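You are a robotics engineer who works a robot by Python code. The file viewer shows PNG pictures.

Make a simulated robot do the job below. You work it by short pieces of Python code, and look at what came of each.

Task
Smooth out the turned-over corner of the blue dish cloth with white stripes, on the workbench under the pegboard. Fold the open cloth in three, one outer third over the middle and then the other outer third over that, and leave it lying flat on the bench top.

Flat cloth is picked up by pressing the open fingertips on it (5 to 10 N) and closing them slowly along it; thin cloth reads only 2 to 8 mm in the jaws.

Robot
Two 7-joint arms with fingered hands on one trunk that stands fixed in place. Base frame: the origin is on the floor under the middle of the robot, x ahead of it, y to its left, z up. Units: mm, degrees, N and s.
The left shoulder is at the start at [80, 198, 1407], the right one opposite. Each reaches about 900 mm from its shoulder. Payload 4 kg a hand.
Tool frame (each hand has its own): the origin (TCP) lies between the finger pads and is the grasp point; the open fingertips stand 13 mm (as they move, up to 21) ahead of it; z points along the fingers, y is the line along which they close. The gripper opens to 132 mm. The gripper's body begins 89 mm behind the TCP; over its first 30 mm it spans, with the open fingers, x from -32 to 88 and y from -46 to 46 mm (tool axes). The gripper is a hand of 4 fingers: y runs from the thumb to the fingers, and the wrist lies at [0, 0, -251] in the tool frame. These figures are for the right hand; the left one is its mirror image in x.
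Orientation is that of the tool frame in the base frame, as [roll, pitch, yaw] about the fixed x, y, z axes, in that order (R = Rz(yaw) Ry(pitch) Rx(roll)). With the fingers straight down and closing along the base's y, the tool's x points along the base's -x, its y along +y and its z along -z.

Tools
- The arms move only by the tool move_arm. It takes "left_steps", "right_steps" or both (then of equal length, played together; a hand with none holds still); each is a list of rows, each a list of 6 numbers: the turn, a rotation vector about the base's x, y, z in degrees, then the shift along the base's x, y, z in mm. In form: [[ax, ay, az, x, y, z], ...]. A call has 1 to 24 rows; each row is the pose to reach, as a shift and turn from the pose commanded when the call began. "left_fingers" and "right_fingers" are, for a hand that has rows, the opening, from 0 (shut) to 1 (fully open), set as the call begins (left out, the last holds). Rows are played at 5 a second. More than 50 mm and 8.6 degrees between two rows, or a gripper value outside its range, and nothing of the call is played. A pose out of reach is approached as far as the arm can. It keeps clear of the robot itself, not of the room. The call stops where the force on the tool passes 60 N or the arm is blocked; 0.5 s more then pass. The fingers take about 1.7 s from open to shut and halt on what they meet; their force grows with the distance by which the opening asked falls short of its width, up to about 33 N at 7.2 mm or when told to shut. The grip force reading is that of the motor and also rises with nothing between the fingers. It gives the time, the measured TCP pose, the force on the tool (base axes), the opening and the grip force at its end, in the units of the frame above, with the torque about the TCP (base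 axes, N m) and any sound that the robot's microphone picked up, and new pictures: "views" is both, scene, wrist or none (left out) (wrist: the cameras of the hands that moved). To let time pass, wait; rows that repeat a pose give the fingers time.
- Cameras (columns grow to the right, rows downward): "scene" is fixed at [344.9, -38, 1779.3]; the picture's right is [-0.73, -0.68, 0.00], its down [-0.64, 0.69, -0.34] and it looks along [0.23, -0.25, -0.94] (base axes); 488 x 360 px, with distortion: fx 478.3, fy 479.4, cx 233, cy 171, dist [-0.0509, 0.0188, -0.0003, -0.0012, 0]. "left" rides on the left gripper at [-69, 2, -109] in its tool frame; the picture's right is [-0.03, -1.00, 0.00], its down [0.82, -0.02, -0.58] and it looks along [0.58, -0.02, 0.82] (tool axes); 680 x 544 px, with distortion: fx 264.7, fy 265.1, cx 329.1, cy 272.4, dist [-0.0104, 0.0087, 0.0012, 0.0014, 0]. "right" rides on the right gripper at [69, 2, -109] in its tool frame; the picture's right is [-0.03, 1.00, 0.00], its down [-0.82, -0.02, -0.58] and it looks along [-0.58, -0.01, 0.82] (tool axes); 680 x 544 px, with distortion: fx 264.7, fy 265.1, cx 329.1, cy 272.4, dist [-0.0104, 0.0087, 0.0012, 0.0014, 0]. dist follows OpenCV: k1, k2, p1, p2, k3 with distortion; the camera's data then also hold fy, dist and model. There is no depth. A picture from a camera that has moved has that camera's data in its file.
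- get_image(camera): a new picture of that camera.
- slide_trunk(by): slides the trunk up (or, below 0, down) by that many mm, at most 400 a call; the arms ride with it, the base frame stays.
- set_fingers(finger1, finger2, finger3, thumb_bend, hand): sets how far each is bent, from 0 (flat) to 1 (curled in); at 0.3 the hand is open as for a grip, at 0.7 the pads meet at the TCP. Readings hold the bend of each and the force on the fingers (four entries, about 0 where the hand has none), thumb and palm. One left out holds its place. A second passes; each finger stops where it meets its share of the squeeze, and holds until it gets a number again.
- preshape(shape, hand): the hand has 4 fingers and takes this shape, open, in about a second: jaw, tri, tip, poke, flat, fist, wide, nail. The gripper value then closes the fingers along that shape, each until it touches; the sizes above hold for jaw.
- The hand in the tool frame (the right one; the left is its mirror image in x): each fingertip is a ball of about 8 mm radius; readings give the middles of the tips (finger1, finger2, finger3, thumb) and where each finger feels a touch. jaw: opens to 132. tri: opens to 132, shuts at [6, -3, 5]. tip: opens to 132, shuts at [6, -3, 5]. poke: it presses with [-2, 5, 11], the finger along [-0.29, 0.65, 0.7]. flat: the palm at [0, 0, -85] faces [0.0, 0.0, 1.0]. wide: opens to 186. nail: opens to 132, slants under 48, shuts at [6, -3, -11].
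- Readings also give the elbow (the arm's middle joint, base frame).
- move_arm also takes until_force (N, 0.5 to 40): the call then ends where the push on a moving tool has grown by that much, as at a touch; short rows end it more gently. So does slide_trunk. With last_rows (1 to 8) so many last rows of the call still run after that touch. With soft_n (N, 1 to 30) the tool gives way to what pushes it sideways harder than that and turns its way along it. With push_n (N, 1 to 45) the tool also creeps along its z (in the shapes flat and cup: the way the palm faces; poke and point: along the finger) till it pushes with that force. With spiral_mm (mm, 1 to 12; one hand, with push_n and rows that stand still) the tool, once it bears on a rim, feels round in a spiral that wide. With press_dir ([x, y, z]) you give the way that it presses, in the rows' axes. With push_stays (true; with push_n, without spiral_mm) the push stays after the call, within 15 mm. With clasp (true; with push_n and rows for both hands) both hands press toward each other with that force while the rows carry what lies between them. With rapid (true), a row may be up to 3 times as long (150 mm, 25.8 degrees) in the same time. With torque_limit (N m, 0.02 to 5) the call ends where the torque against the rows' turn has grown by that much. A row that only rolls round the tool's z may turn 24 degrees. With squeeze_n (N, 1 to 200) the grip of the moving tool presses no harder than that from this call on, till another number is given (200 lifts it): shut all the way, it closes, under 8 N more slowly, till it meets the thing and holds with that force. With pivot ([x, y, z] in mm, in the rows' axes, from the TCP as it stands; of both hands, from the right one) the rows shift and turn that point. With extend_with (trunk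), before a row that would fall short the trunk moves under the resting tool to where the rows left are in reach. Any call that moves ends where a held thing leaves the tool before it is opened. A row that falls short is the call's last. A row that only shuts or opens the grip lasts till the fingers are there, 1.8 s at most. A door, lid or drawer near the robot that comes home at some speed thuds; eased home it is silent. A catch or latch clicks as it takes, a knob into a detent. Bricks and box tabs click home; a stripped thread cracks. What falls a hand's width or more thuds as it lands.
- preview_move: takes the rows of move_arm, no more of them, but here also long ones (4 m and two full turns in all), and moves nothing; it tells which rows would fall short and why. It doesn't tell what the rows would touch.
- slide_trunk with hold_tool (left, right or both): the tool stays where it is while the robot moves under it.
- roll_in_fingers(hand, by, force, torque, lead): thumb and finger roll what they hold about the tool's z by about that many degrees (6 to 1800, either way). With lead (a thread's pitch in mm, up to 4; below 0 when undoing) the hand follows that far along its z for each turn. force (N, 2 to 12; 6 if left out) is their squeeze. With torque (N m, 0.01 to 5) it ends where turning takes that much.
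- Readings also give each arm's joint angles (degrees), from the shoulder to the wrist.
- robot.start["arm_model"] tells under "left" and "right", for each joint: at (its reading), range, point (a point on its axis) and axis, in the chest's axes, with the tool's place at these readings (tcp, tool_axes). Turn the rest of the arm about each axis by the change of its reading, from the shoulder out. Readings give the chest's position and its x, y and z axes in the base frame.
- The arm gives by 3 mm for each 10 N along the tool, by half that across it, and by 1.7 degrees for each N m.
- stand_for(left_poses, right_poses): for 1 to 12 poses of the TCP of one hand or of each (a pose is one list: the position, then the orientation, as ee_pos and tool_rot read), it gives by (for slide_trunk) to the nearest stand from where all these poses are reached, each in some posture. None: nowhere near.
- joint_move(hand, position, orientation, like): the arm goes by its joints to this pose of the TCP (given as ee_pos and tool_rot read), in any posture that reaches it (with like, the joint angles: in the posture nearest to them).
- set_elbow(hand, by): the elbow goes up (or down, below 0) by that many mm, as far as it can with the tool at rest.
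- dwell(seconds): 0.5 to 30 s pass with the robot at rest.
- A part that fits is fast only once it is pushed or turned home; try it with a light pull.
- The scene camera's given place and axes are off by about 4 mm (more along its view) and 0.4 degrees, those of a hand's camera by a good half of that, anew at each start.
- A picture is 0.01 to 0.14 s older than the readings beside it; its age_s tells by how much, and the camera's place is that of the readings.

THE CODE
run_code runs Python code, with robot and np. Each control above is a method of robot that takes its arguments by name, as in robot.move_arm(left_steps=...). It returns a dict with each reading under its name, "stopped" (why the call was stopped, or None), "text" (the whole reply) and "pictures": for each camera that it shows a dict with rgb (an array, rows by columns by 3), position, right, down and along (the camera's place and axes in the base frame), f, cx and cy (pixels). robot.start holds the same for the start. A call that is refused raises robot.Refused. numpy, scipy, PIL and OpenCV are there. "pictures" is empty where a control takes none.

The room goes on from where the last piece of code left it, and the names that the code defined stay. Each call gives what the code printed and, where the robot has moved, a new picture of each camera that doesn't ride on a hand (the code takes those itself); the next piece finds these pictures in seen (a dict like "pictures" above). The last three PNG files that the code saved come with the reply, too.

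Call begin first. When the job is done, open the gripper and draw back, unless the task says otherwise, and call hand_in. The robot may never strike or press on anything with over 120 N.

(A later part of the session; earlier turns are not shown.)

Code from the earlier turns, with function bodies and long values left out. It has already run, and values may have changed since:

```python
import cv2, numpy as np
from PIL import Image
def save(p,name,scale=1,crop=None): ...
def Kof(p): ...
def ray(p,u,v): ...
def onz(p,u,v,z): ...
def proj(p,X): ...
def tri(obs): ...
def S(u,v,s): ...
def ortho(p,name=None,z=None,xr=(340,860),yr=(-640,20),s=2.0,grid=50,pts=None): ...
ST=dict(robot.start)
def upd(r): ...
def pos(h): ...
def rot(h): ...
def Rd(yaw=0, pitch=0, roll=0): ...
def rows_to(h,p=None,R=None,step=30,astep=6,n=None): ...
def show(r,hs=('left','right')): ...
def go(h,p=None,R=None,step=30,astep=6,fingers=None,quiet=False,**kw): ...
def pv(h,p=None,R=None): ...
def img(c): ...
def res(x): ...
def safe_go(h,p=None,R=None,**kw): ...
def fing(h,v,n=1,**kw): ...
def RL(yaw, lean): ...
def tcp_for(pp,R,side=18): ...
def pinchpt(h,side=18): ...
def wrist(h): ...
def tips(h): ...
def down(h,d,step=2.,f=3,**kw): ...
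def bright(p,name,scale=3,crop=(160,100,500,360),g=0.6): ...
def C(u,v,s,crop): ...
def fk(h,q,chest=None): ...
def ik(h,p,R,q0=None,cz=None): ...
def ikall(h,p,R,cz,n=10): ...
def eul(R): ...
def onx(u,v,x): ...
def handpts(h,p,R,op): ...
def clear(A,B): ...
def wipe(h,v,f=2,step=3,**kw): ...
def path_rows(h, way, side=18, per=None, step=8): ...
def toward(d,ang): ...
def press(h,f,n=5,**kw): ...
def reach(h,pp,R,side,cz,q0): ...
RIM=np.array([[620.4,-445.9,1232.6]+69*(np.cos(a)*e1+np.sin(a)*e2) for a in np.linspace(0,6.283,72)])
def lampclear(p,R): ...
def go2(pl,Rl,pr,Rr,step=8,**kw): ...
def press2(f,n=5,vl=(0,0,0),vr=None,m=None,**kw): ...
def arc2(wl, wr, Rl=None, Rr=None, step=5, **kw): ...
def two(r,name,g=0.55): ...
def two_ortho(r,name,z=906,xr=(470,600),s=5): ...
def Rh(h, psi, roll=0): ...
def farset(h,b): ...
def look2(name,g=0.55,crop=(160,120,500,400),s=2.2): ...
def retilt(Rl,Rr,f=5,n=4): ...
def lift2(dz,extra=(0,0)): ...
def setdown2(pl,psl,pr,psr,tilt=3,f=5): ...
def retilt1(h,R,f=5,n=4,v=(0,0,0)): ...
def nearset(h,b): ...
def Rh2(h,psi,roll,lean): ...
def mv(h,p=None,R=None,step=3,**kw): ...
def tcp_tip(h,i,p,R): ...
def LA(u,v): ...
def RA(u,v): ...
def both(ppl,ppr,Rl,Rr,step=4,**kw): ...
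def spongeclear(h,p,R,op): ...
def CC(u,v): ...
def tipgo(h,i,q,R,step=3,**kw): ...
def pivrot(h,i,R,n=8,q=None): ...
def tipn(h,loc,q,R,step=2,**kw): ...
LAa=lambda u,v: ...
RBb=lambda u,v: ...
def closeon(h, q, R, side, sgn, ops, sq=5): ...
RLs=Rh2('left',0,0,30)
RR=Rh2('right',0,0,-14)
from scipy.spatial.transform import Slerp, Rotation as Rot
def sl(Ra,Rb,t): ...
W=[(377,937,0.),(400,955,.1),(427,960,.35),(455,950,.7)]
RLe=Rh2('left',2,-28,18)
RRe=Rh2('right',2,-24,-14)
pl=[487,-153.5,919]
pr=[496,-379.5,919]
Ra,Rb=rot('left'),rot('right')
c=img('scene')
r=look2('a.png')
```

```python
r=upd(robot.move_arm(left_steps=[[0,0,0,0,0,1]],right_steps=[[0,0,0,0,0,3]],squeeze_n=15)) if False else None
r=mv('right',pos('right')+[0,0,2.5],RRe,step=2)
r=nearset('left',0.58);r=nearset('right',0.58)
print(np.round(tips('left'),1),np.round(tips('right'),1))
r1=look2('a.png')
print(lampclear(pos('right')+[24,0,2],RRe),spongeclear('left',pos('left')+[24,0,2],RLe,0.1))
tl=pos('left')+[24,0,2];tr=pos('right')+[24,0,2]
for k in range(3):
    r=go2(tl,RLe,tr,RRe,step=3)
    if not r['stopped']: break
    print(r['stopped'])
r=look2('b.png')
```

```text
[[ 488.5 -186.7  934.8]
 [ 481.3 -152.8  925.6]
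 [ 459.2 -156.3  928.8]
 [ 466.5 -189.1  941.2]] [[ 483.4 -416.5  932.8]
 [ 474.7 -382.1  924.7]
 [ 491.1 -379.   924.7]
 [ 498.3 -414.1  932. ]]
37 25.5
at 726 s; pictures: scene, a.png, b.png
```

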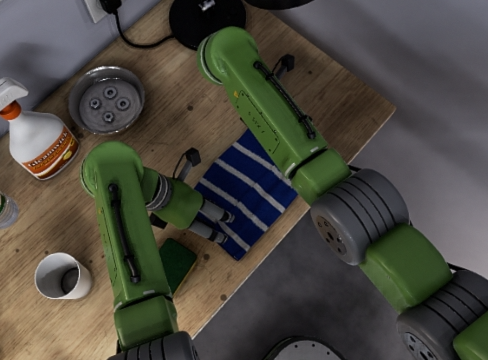

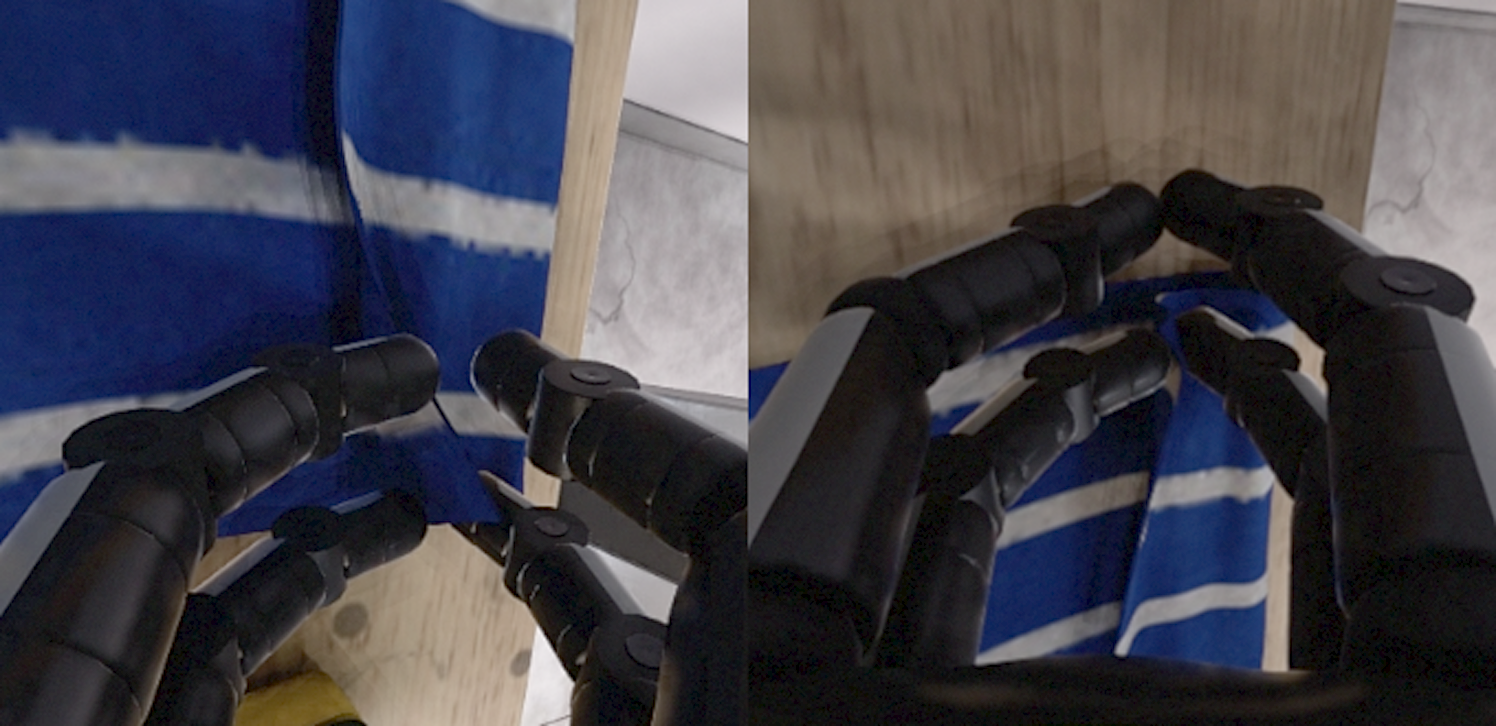

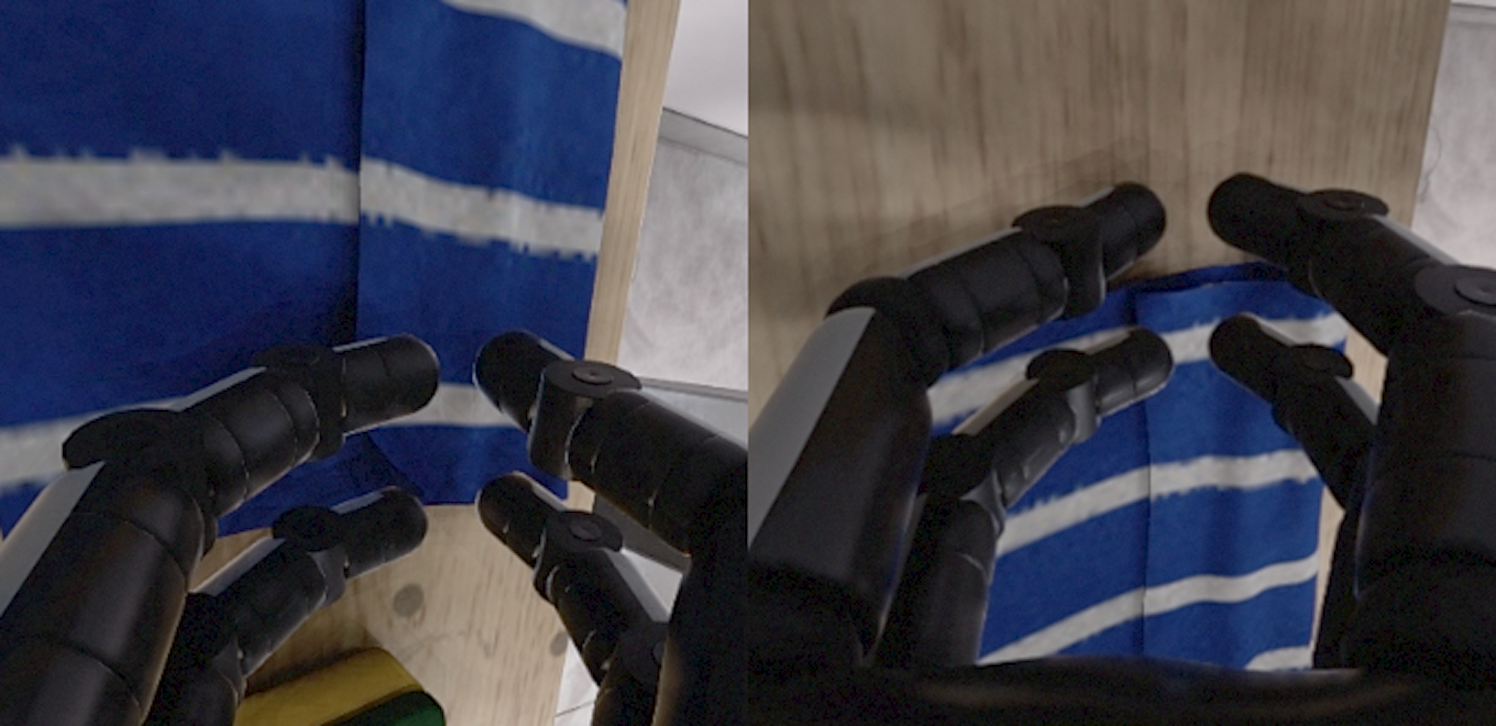

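```python
Ra=Rh2('left',0,-10,22);Rb=Rh2('right',0,-5,-14)
print(lampclear([500,-395,950],Rb))
r=go2(pos('left')+[0,0,12],RLe,pos('right')+[-5,0,8],sl(RRe,Rb,0.3),step=4)
r=go2([510,-170,965],Ra,[490,-400,960],Rb,step=8,left_fingers=1.0,right_fingers=1.0,squeeze_n=20)
r=go2([505,-175,975],Rh2('left',0,0,25),[430,-450,1000],RL(80,5),step=12)
a=img('left');c=img('scene')
bright(a,'a.png',scale=1.6,crop=None,g=0.55)
ortho(a,'b.png',z=904,xr=(400,620),yr=(-340,-110),s=4.5,grid=20)
ortho(c,'c.png',z=902,xr=(380,650),yr=(-450,-100),s=2.6,grid=50);
```

```text
47
at 732 s; pictures: scene, a.png, b.png, c.png
```

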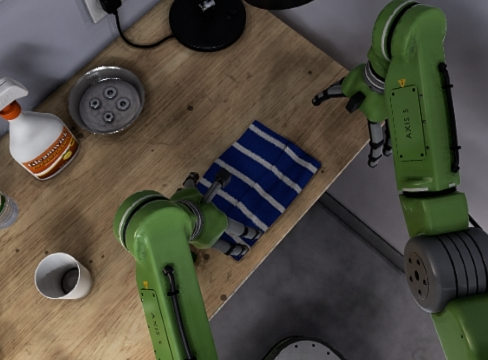

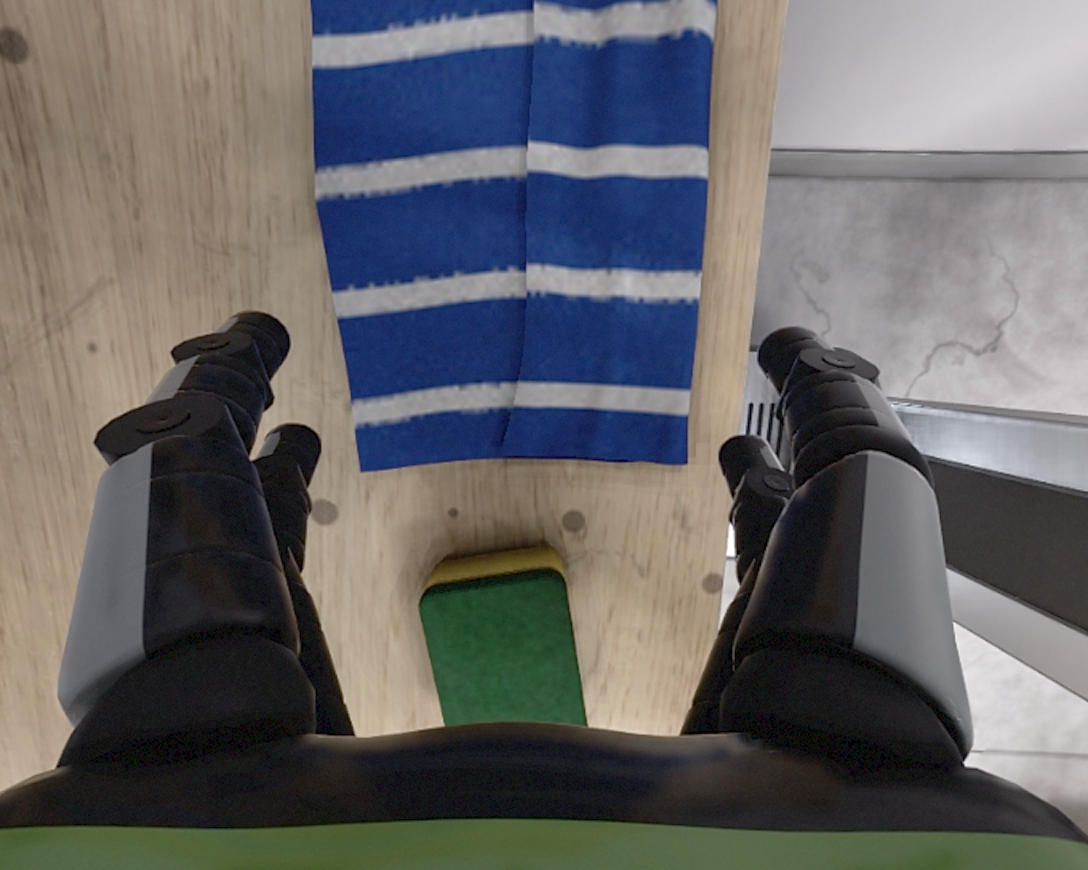

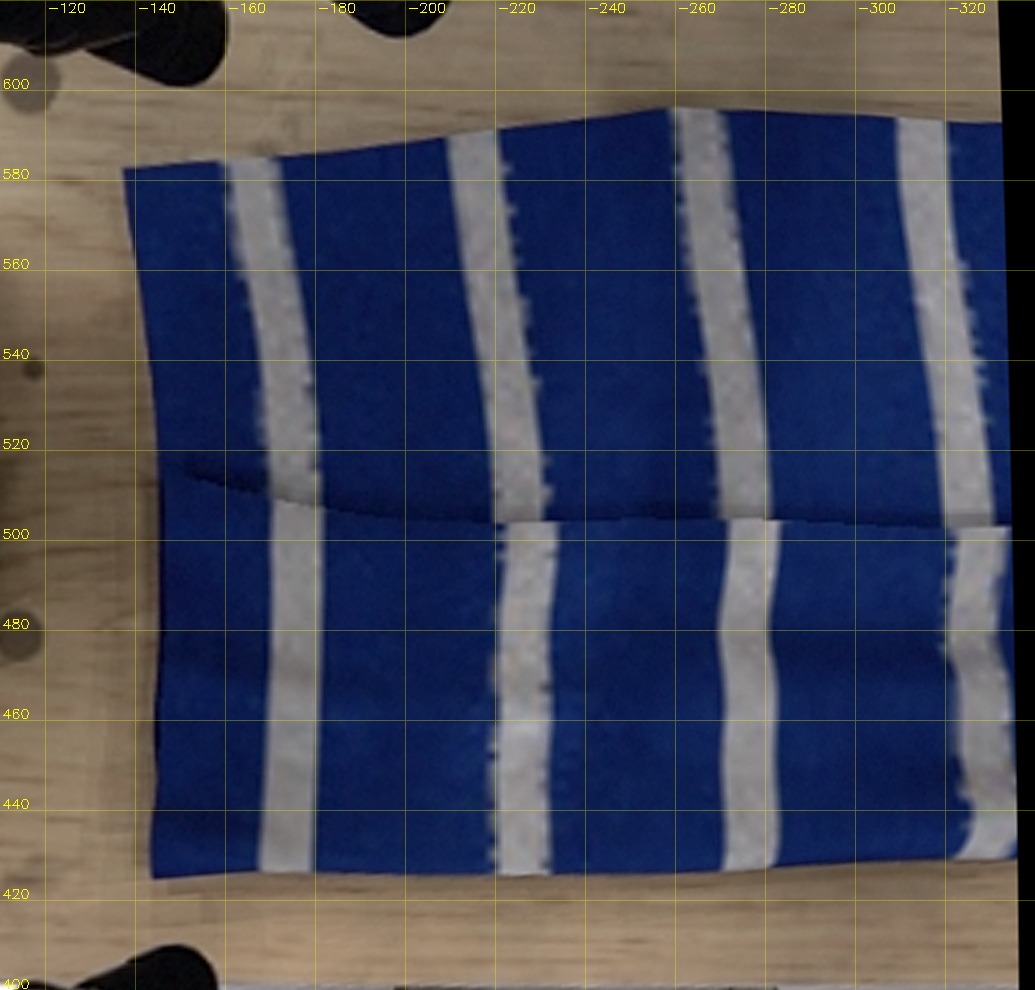

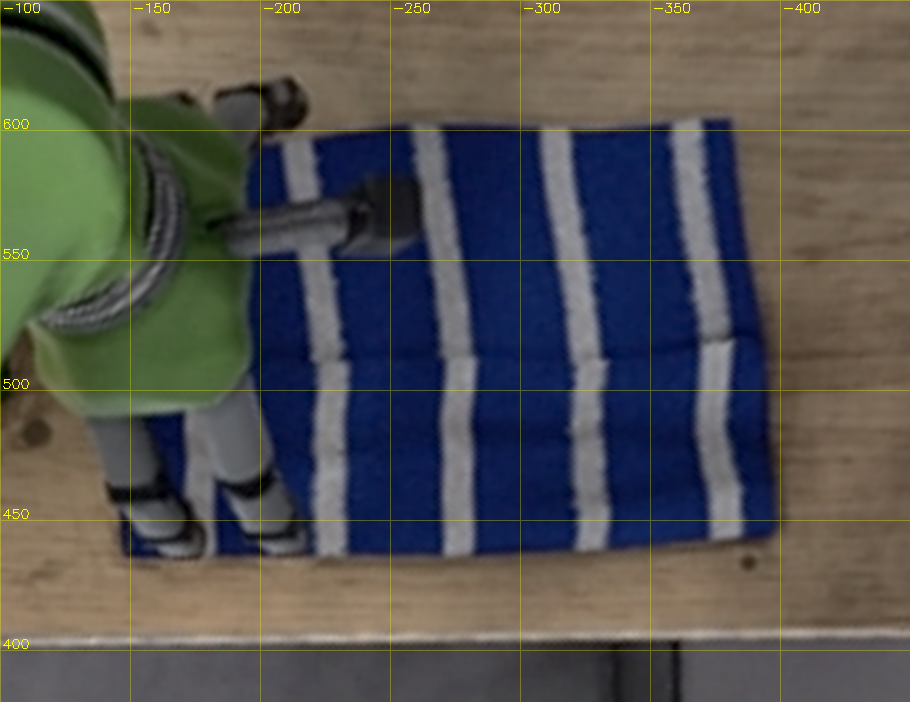

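```python
r=upd(robot.set_fingers(hand='left',finger1=0.46,finger2=0.46,finger3=0.54,thumb_bend=0.54))
r=upd(robot.dwell(seconds=1.0))
print(ST['left_fingertips'])
R0=Rh2('left',0,-1.5,0)
print(spongeclear('left',[500,-178,915],R0,0.6))
r=safe_go('left',[500,-178,935],R0,step=8)
r=down('left',24,step=1.5,f=2)
r=press('left',5,n=5)
print(np.round(tips('left'),1),r['left_ft_force'],r['left_finger forces'])
ims=[img('left')['rgb'][100:400,160:500]]
r=upd(robot.set_fingers(hand='left',finger3=0.465,thumb_bend=0.51))
print(np.round(tips('left'),1),r['left_ft_force'],r['left_finger forces'])
ims.append(img('left')['rgb'][100:400,160:500])
im=cv2.resize(np.hstack(ims),None,fx=2.3,fy=2.3,interpolation=cv2.INTER_CUBIC)
Image.fromarray((255*(im/255.)**0.55).astype(np.uint8)).save('a.png')
```

```text
[[-18.6, 47.6, 5.2], [18.0, 48.3, 5.6], [17.8, -34.6, 5.7], [-18.2, -35.0, 4.9]]
43.1
t 735.7 stopped None
  left [499.3, -177.8, 933.4] [-178.4, -0.3, 90.1] F [0.3, -0.6, -0.1] w 67.4 gf 0.1 ff [0.0, 0.1, 0.1, 0.2, 0.1, 0.0] elbow [273.2, 25.2, 1193.9] q [-41.4, 32.5, 34.0, 29.0, 41.3, -119.2, 82.1]
[[ 547.  -197.   910.4]
 [ 547.5 -160.4  910. ]
 [ 464.6 -160.9  911.5]
 [ 464.4 -196.9  912.2]] [-1.1, 0.8, 6.8] [0.0, 0.0, 0.1, 0.0, 0.0, 0.1]
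[[ 547.2 -196.3  910. ]
 [ 547.7 -160.5  909.9]
 [ 453.7 -160.8  912.2]
 [ 461.  -196.9  912.1]] [-0.1, 0.7, 4.7] [0.1, 0.1, 0.1, 0.1, 0.0, 0.0]
at 741 s; pictures: scene, a.png
```

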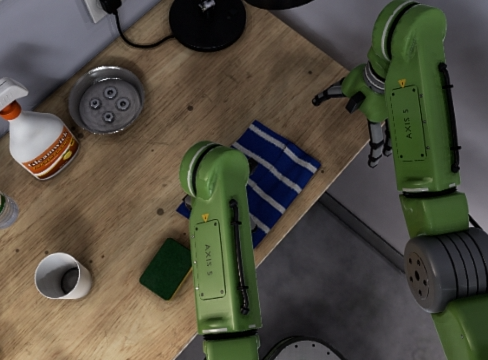

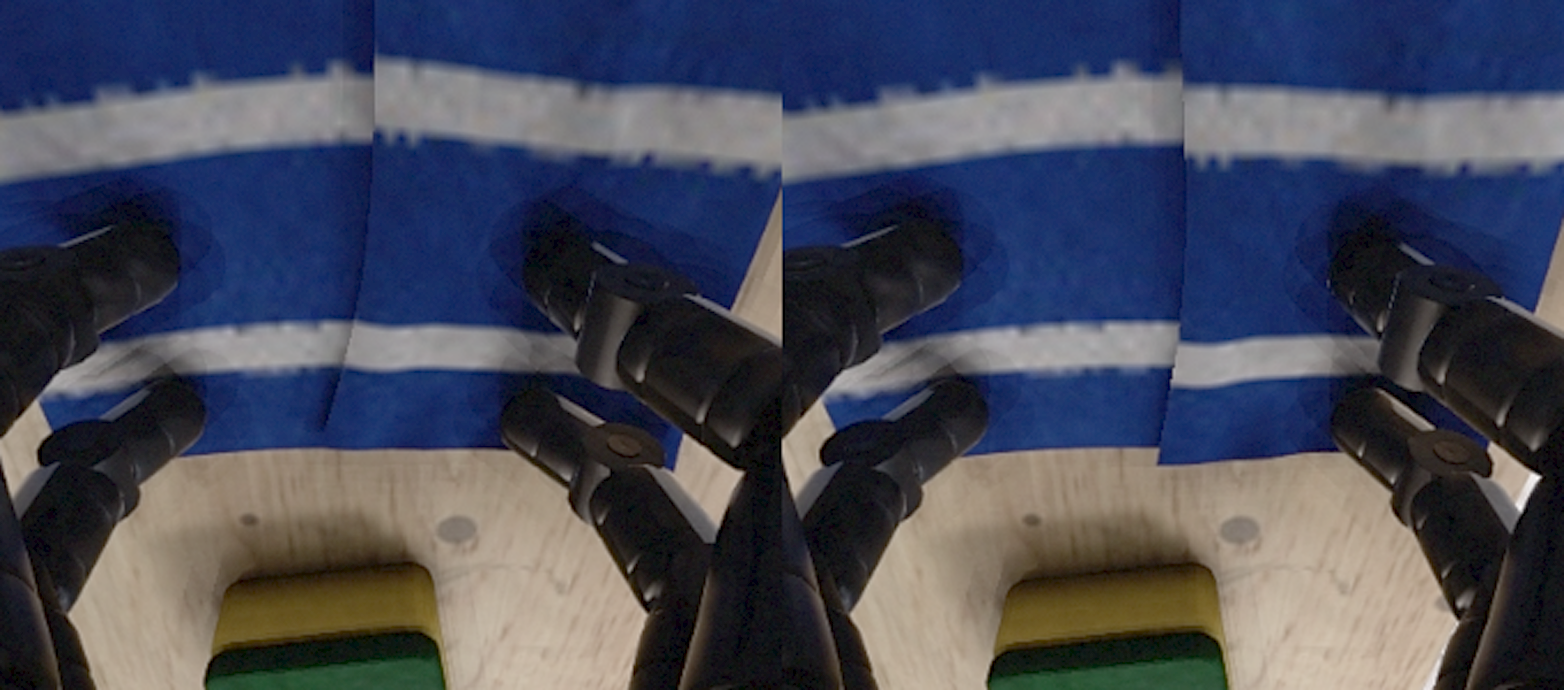

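```python
r=mv('left',pos('left')+[0,0,18],R0,step=4)
r=go('left',[520,-165,975],Rh2('left',0,0,40),step=10,fingers=1.0,quiet=True)
RA_=RL(0,10)
print(np.round(RA_.as_matrix(),2))
p=tcp_for([581,-300,945],RA_,18)
print(p,lampclear(p,RA_),clear(handpts('left',pos('left'),rot('left'),1),handpts('right',p,RA_,0.45)))
pm=np.array([480,-340,985]);Rm=RL(0,10)
print(robot.preview_move(right_steps=rows_to('right',pm,Rm,20,8))['text'][:300])
print(ST['right_joint angles'])
a=img('left');c=img('scene')
ortho(a,'b.png',z=903,xr=(400,620),yr=(-400,-110),s=4,grid=20);
```

```text
[[-0.98  0.    0.17]
 [ 0.    1.    0.  ]
 [-0.17  0.   -0.98]]
[ 597.85829867 -300.          953.04970596] 47 34.90494768174048
every row is in reach
right fingertips at the last pose, as now bent (base frame): [[462.0, -267.0, 976.0], [498.0, -267.0, 982.0], [498.0, -415.0, 983.0], [462.0, -415.0, 976.0]]
[38.2, -8.6, 75.3, 46.1, 119.8, 153.8, -91.1]
at 745 s; pictures: scene, b.png
```

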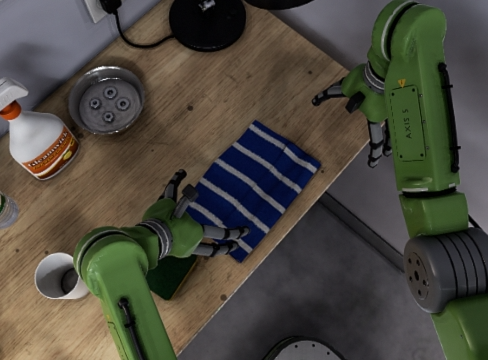

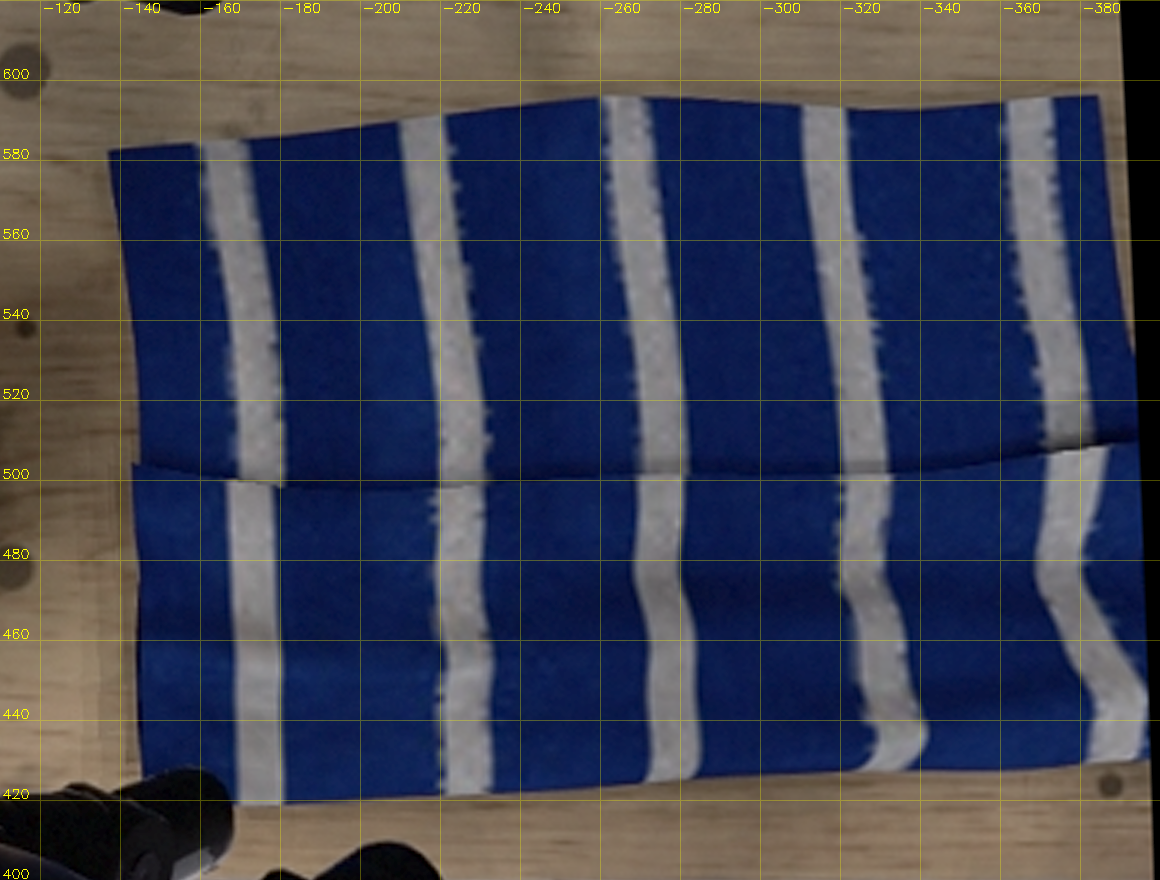

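```python
r=go('left',[510,-140,975],Rh2('left',0,0,40),step=10,quiet=True)
r=go('right',pm,Rm,step=20,astep=7,fingers=0.45,quiet=True,squeeze_n=15)
print(r['stopped'],r['right_joint angles'])
p=tcp_for([581,-297,925],RA_,18)
print(robot.preview_move(right_steps=rows_to('right',p,RA_,20,8))['text'][:300])
r=safe_go('right',p,RA_,step=10)
print(np.round(tips('right'),1))
a=img('left');b=img('right')
bright(a,'a.png',scale=1.6,crop=None,g=0.55);bright(b,'b.png',scale=1.6,crop=None,g=0.55)
```

```text
None [21.8, -11.1, 51.6, 81.8, 123.0, 148.8, 9.3]
every row is in reach
right fingertips at the last pose, as now bent (base frame): [[582.0, -259.0, 924.0], [617.0, -260.0, 930.0], [617.0, -334.0, 929.0], [582.0, -335.0, 924.0]]
t 752.0 stopped None
  right [599.8, -296.3, 932.7] [-180.0, 10.0, -179.9] F [-0.8, 0.3, 0.3] w 59.5 gf 0.2 ff [0.0, 0.1, 0.1, 0.0, 0.1, 0.0] elbow [258.1, -231.2, 1110.3] q [11.7, 15.0, 27.7, 67.7, 138.2, 125.1, 34.9]
[[ 582.8 -258.1  924.3]
 [ 619.  -259.4  931.1]
 [ 618.6 -333.4  929.9]
 [ 583.7 -334.1  924.8]]
at 752 s; pictures: scene, a.png, b.png
```

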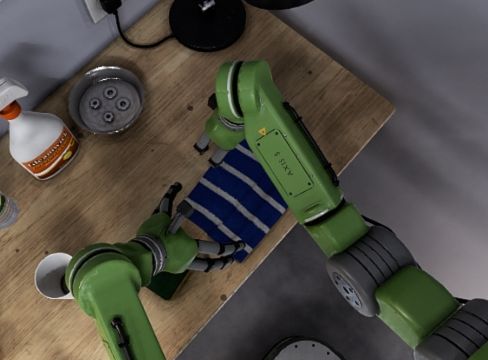

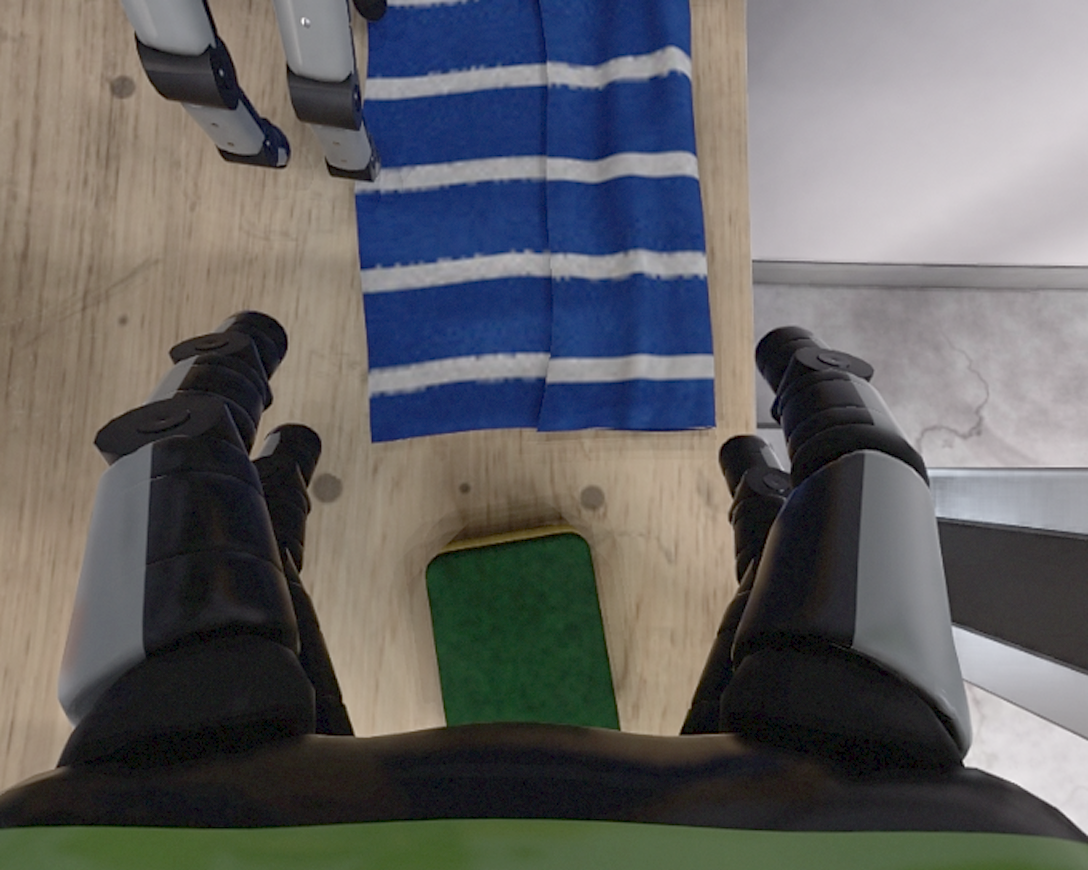

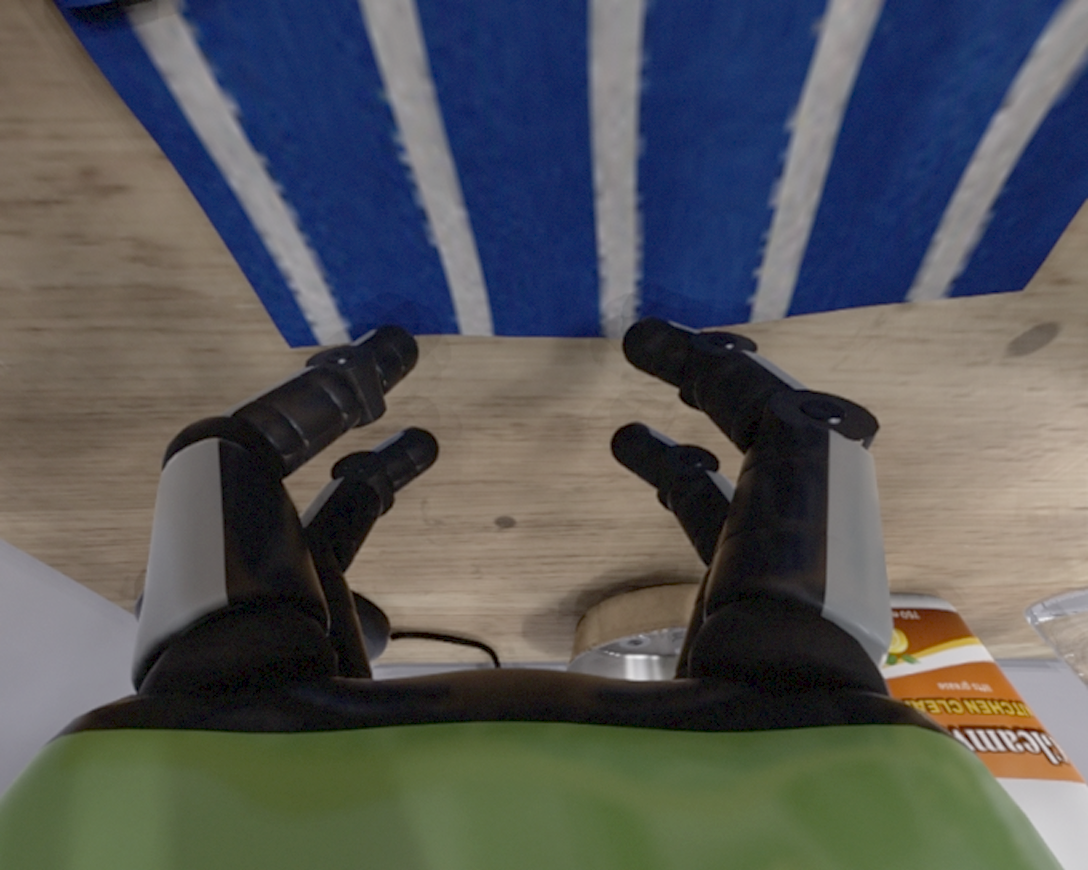

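```python
r=down('right',18,step=1.5,f=2)
r=press('right',5,n=5)
print(np.round(tips('right'),1),r['right_ft_force'],r['right_finger forces'])
for op in (0.39,0.33,0.27):
    r=press('right',5,n=3,right_fingers=op,squeeze_n=7)
    print(op,r['stopped'],r['right_gripper_width'],r['right_ft_force'],r['right_finger forces'])
print(np.round(tips('right'),1))
a=img('left');b=img('right')
bright(a,'a.png',scale=3,crop=(100,0,480,300),g=0.55);bright(b,'b.png',scale=2,crop=(40,0,640,400),g=0.55)
```

```text
[[ 582.8 -259.   909.4]
 [ 618.4 -258.9  915.9]
 [ 618.1 -332.9  914.3]
 [ 583.2 -333.7  909. ]] [-0.9, -0.3, 4.0] [1.0, 0.0, 0.0, 0.0, 0.0, 0.0]
0.39 None 37.1 [0.4, -1.0, 5.4] [0.8, 0.1, 0.0, 0.1, 0.7, 0.1]
0.33 None 44.0 [0.5, -0.9, 6.1] [3.0, 0.1, 0.0, 0.1, 0.3, 0.1]
0.27 None 25.5 [-1.3, -0.4, 4.5] [0.2, 0.0, 0.1, 0.1, 0.6, 0.1]
[[ 581.  -280.   908.8]
 [ 616.4 -280.   915.1]
 [ 616.5 -314.6  914.7]
 [ 580.5 -313.8  908.8]]
at 760 s; pictures: scene, a.png, b.png
```

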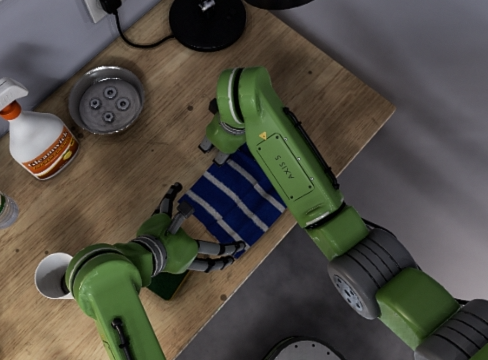

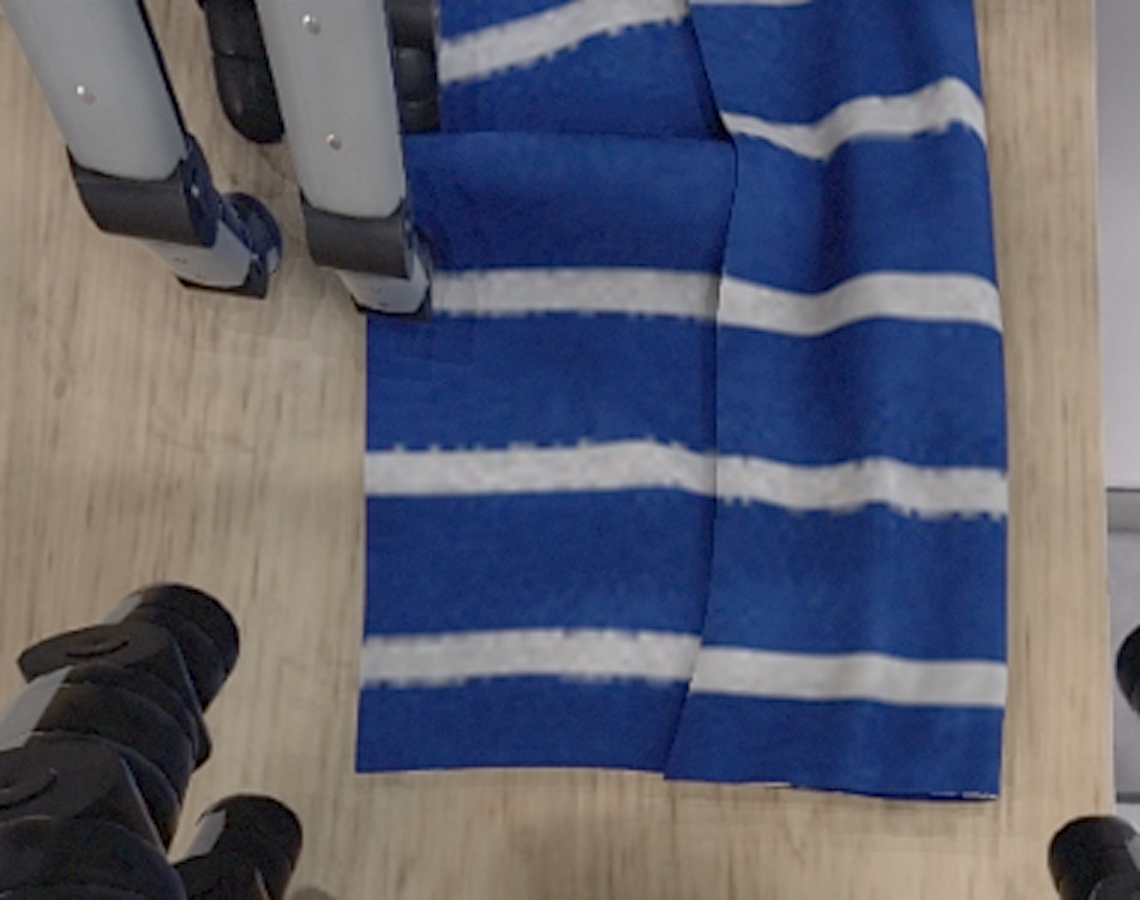

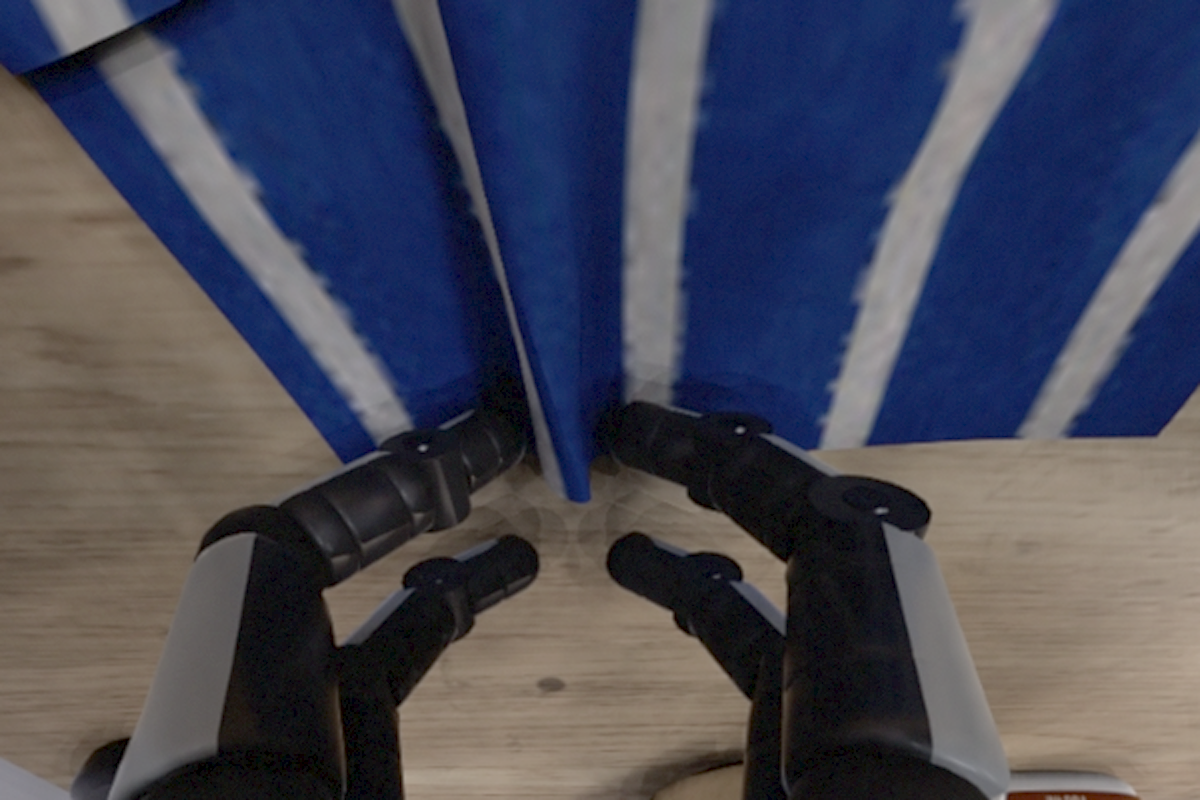

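```python
r=fing('right',0.30,n=3)
print(np.round(tips('right'),1),r['right_gripper_width'],r['right_ft_force'])
r=mv('right',pos('right')+[0,0,8],RA_,step=2)
r=fing('right',0.45,n=3,squeeze_n=15)
r=mv('right',pos('right')+[0,0,14],RA_,step=3)
a=img('left');b=img('right')
print(lampclear(pos('right'),RA_))
bright(a,'a.png',scale=3,crop=(100,0,480,300),g=0.55);bright(b,'b.png',scale=2,crop=(40,0,640,400),g=0.55)
```

```text
[[ 580.9 -280.7  911.6]
 [ 616.5 -279.5  916.6]
 [ 616.2 -312.4  917.4]
 [ 579.9 -316.   910.3]] 31.8 [-0.9, 0.0, -0.1]
58
at 767 s; pictures: scene, a.png, b.png
```

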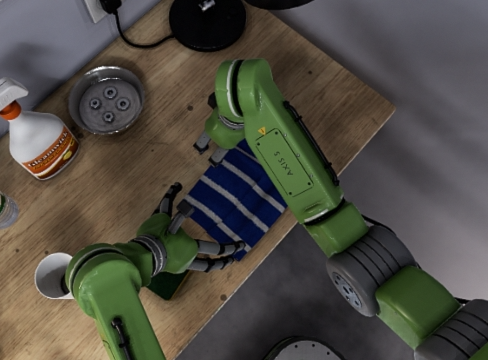

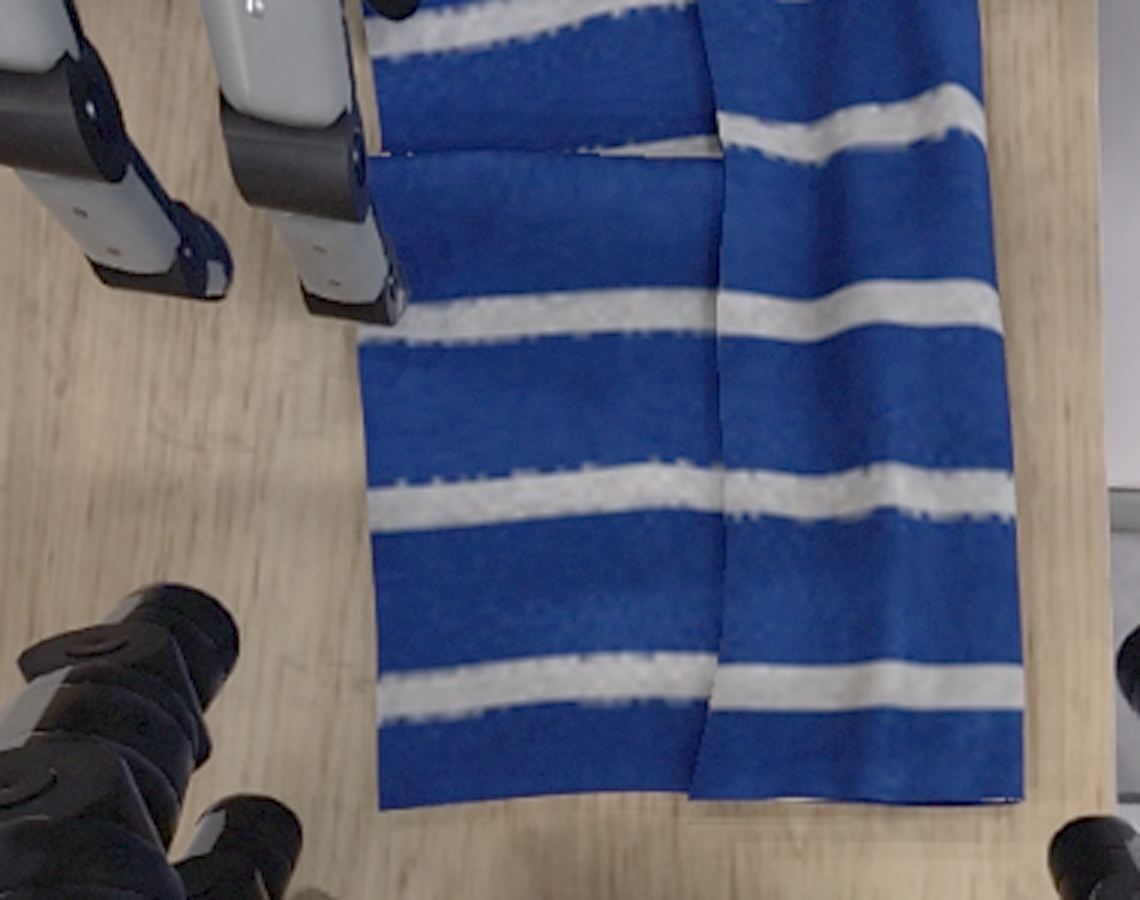

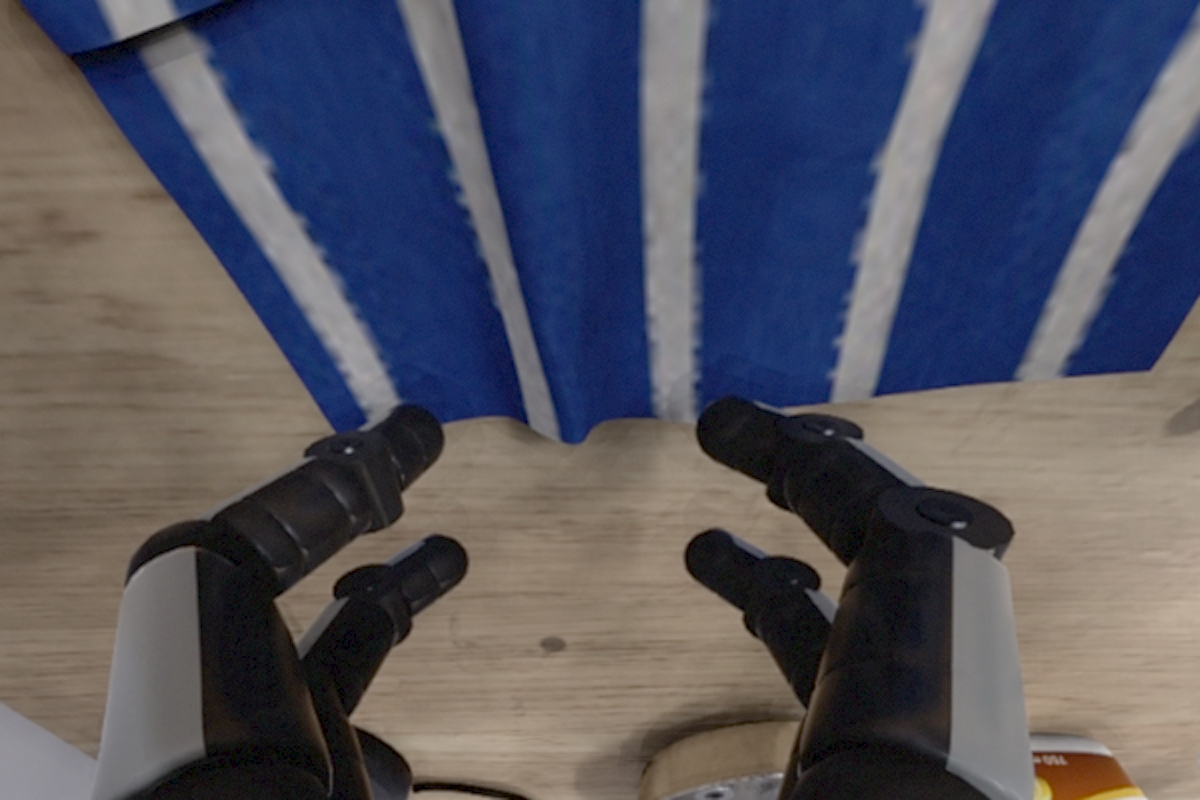

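```python
b0=b;a0=a
RRs=Rh2('right',0,-20,-14)
FT=np.array([-18,-27.8,5.])   # far active tip at opening 0.3
p=np.array([612,-298,935])-RRs.apply(FT)
print(p,lampclear(p,RRs),clear(handpts('left',pos('left'),rot('left'),1),handpts('right',p,RRs,0.3)))
p1=np.array([570,-305,960]);R1_=Rh2('right',0,-5,-14)
for t in (0.25,0.5,0.75,1): 
    pp=pos('right')+(p1-pos('right'))*t;Rt=sl(rot('right'),R1_,t);print(lampclear(pp,Rt),round(clear(handpts('left',pos('left'),rot('left'),1),handpts('right',pp,Rt,0.45))))
print(robot.preview_move(right_steps=rows_to('right',p1,R1_,20,6))['text'][:300])
```

```text
[ 589.02520746 -314.25571359  953.15903862] 82 93.66038253770941
48 50
50 63
64 87
84 86
every row is in reach
right fingertips at the last pose, as now bent (base frame): [[534.0, -324.0, 961.0], [532.0, -289.0, 953.0], [607.0, -289.0, 947.0], [608.0, -325.0, 956.0]]
at 767 s; pictures: scene
```

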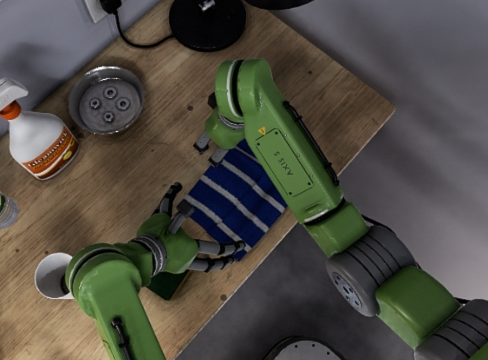

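```python
r=mv('right',pos('right')+[0,0,10],RA_,step=5)
r=go('right',p1,R1_,step=15,astep=6,fingers=0.3,quiet=True);print(r['stopped'],r['right_joint angles'])
r=safe_go('right',p,RRs,step=8)
print(np.round(tips('right'),1))
a=img('left');b=img('right');c=img('scene')
bright(a,'a.png',scale=3,crop=(100,0,480,300),g=0.55);bright(b,'b.png',scale=3,crop=(200,100,540,420),g=0.55)
```

```text
None [5.1, 13.6, 50.2, 40.3, 113.8, 136.3, -61.1]
t 772.9 stopped None
  right [589.6, -314.4, 954.2] [159.1, -12.9, -85.2] F [0.5, -0.5, 0.3] w 39.7 gf 0.0 ff [0.0, 0.0, 0.0, 0.0, 0.1, 0.1] elbow [368.1, -228.0, 1229.7] q [5.4, 45.1, 25.5, 17.7, 113.0, 135.5, -60.7]
[[ 564.6 -333.1  962.5]
 [ 559.9 -297.9  955.2]
 [ 612.3 -297.9  936.3]
 [ 615.7 -334.1  944.1]]
at 773 s; pictures: scene, a.png, b.png
```

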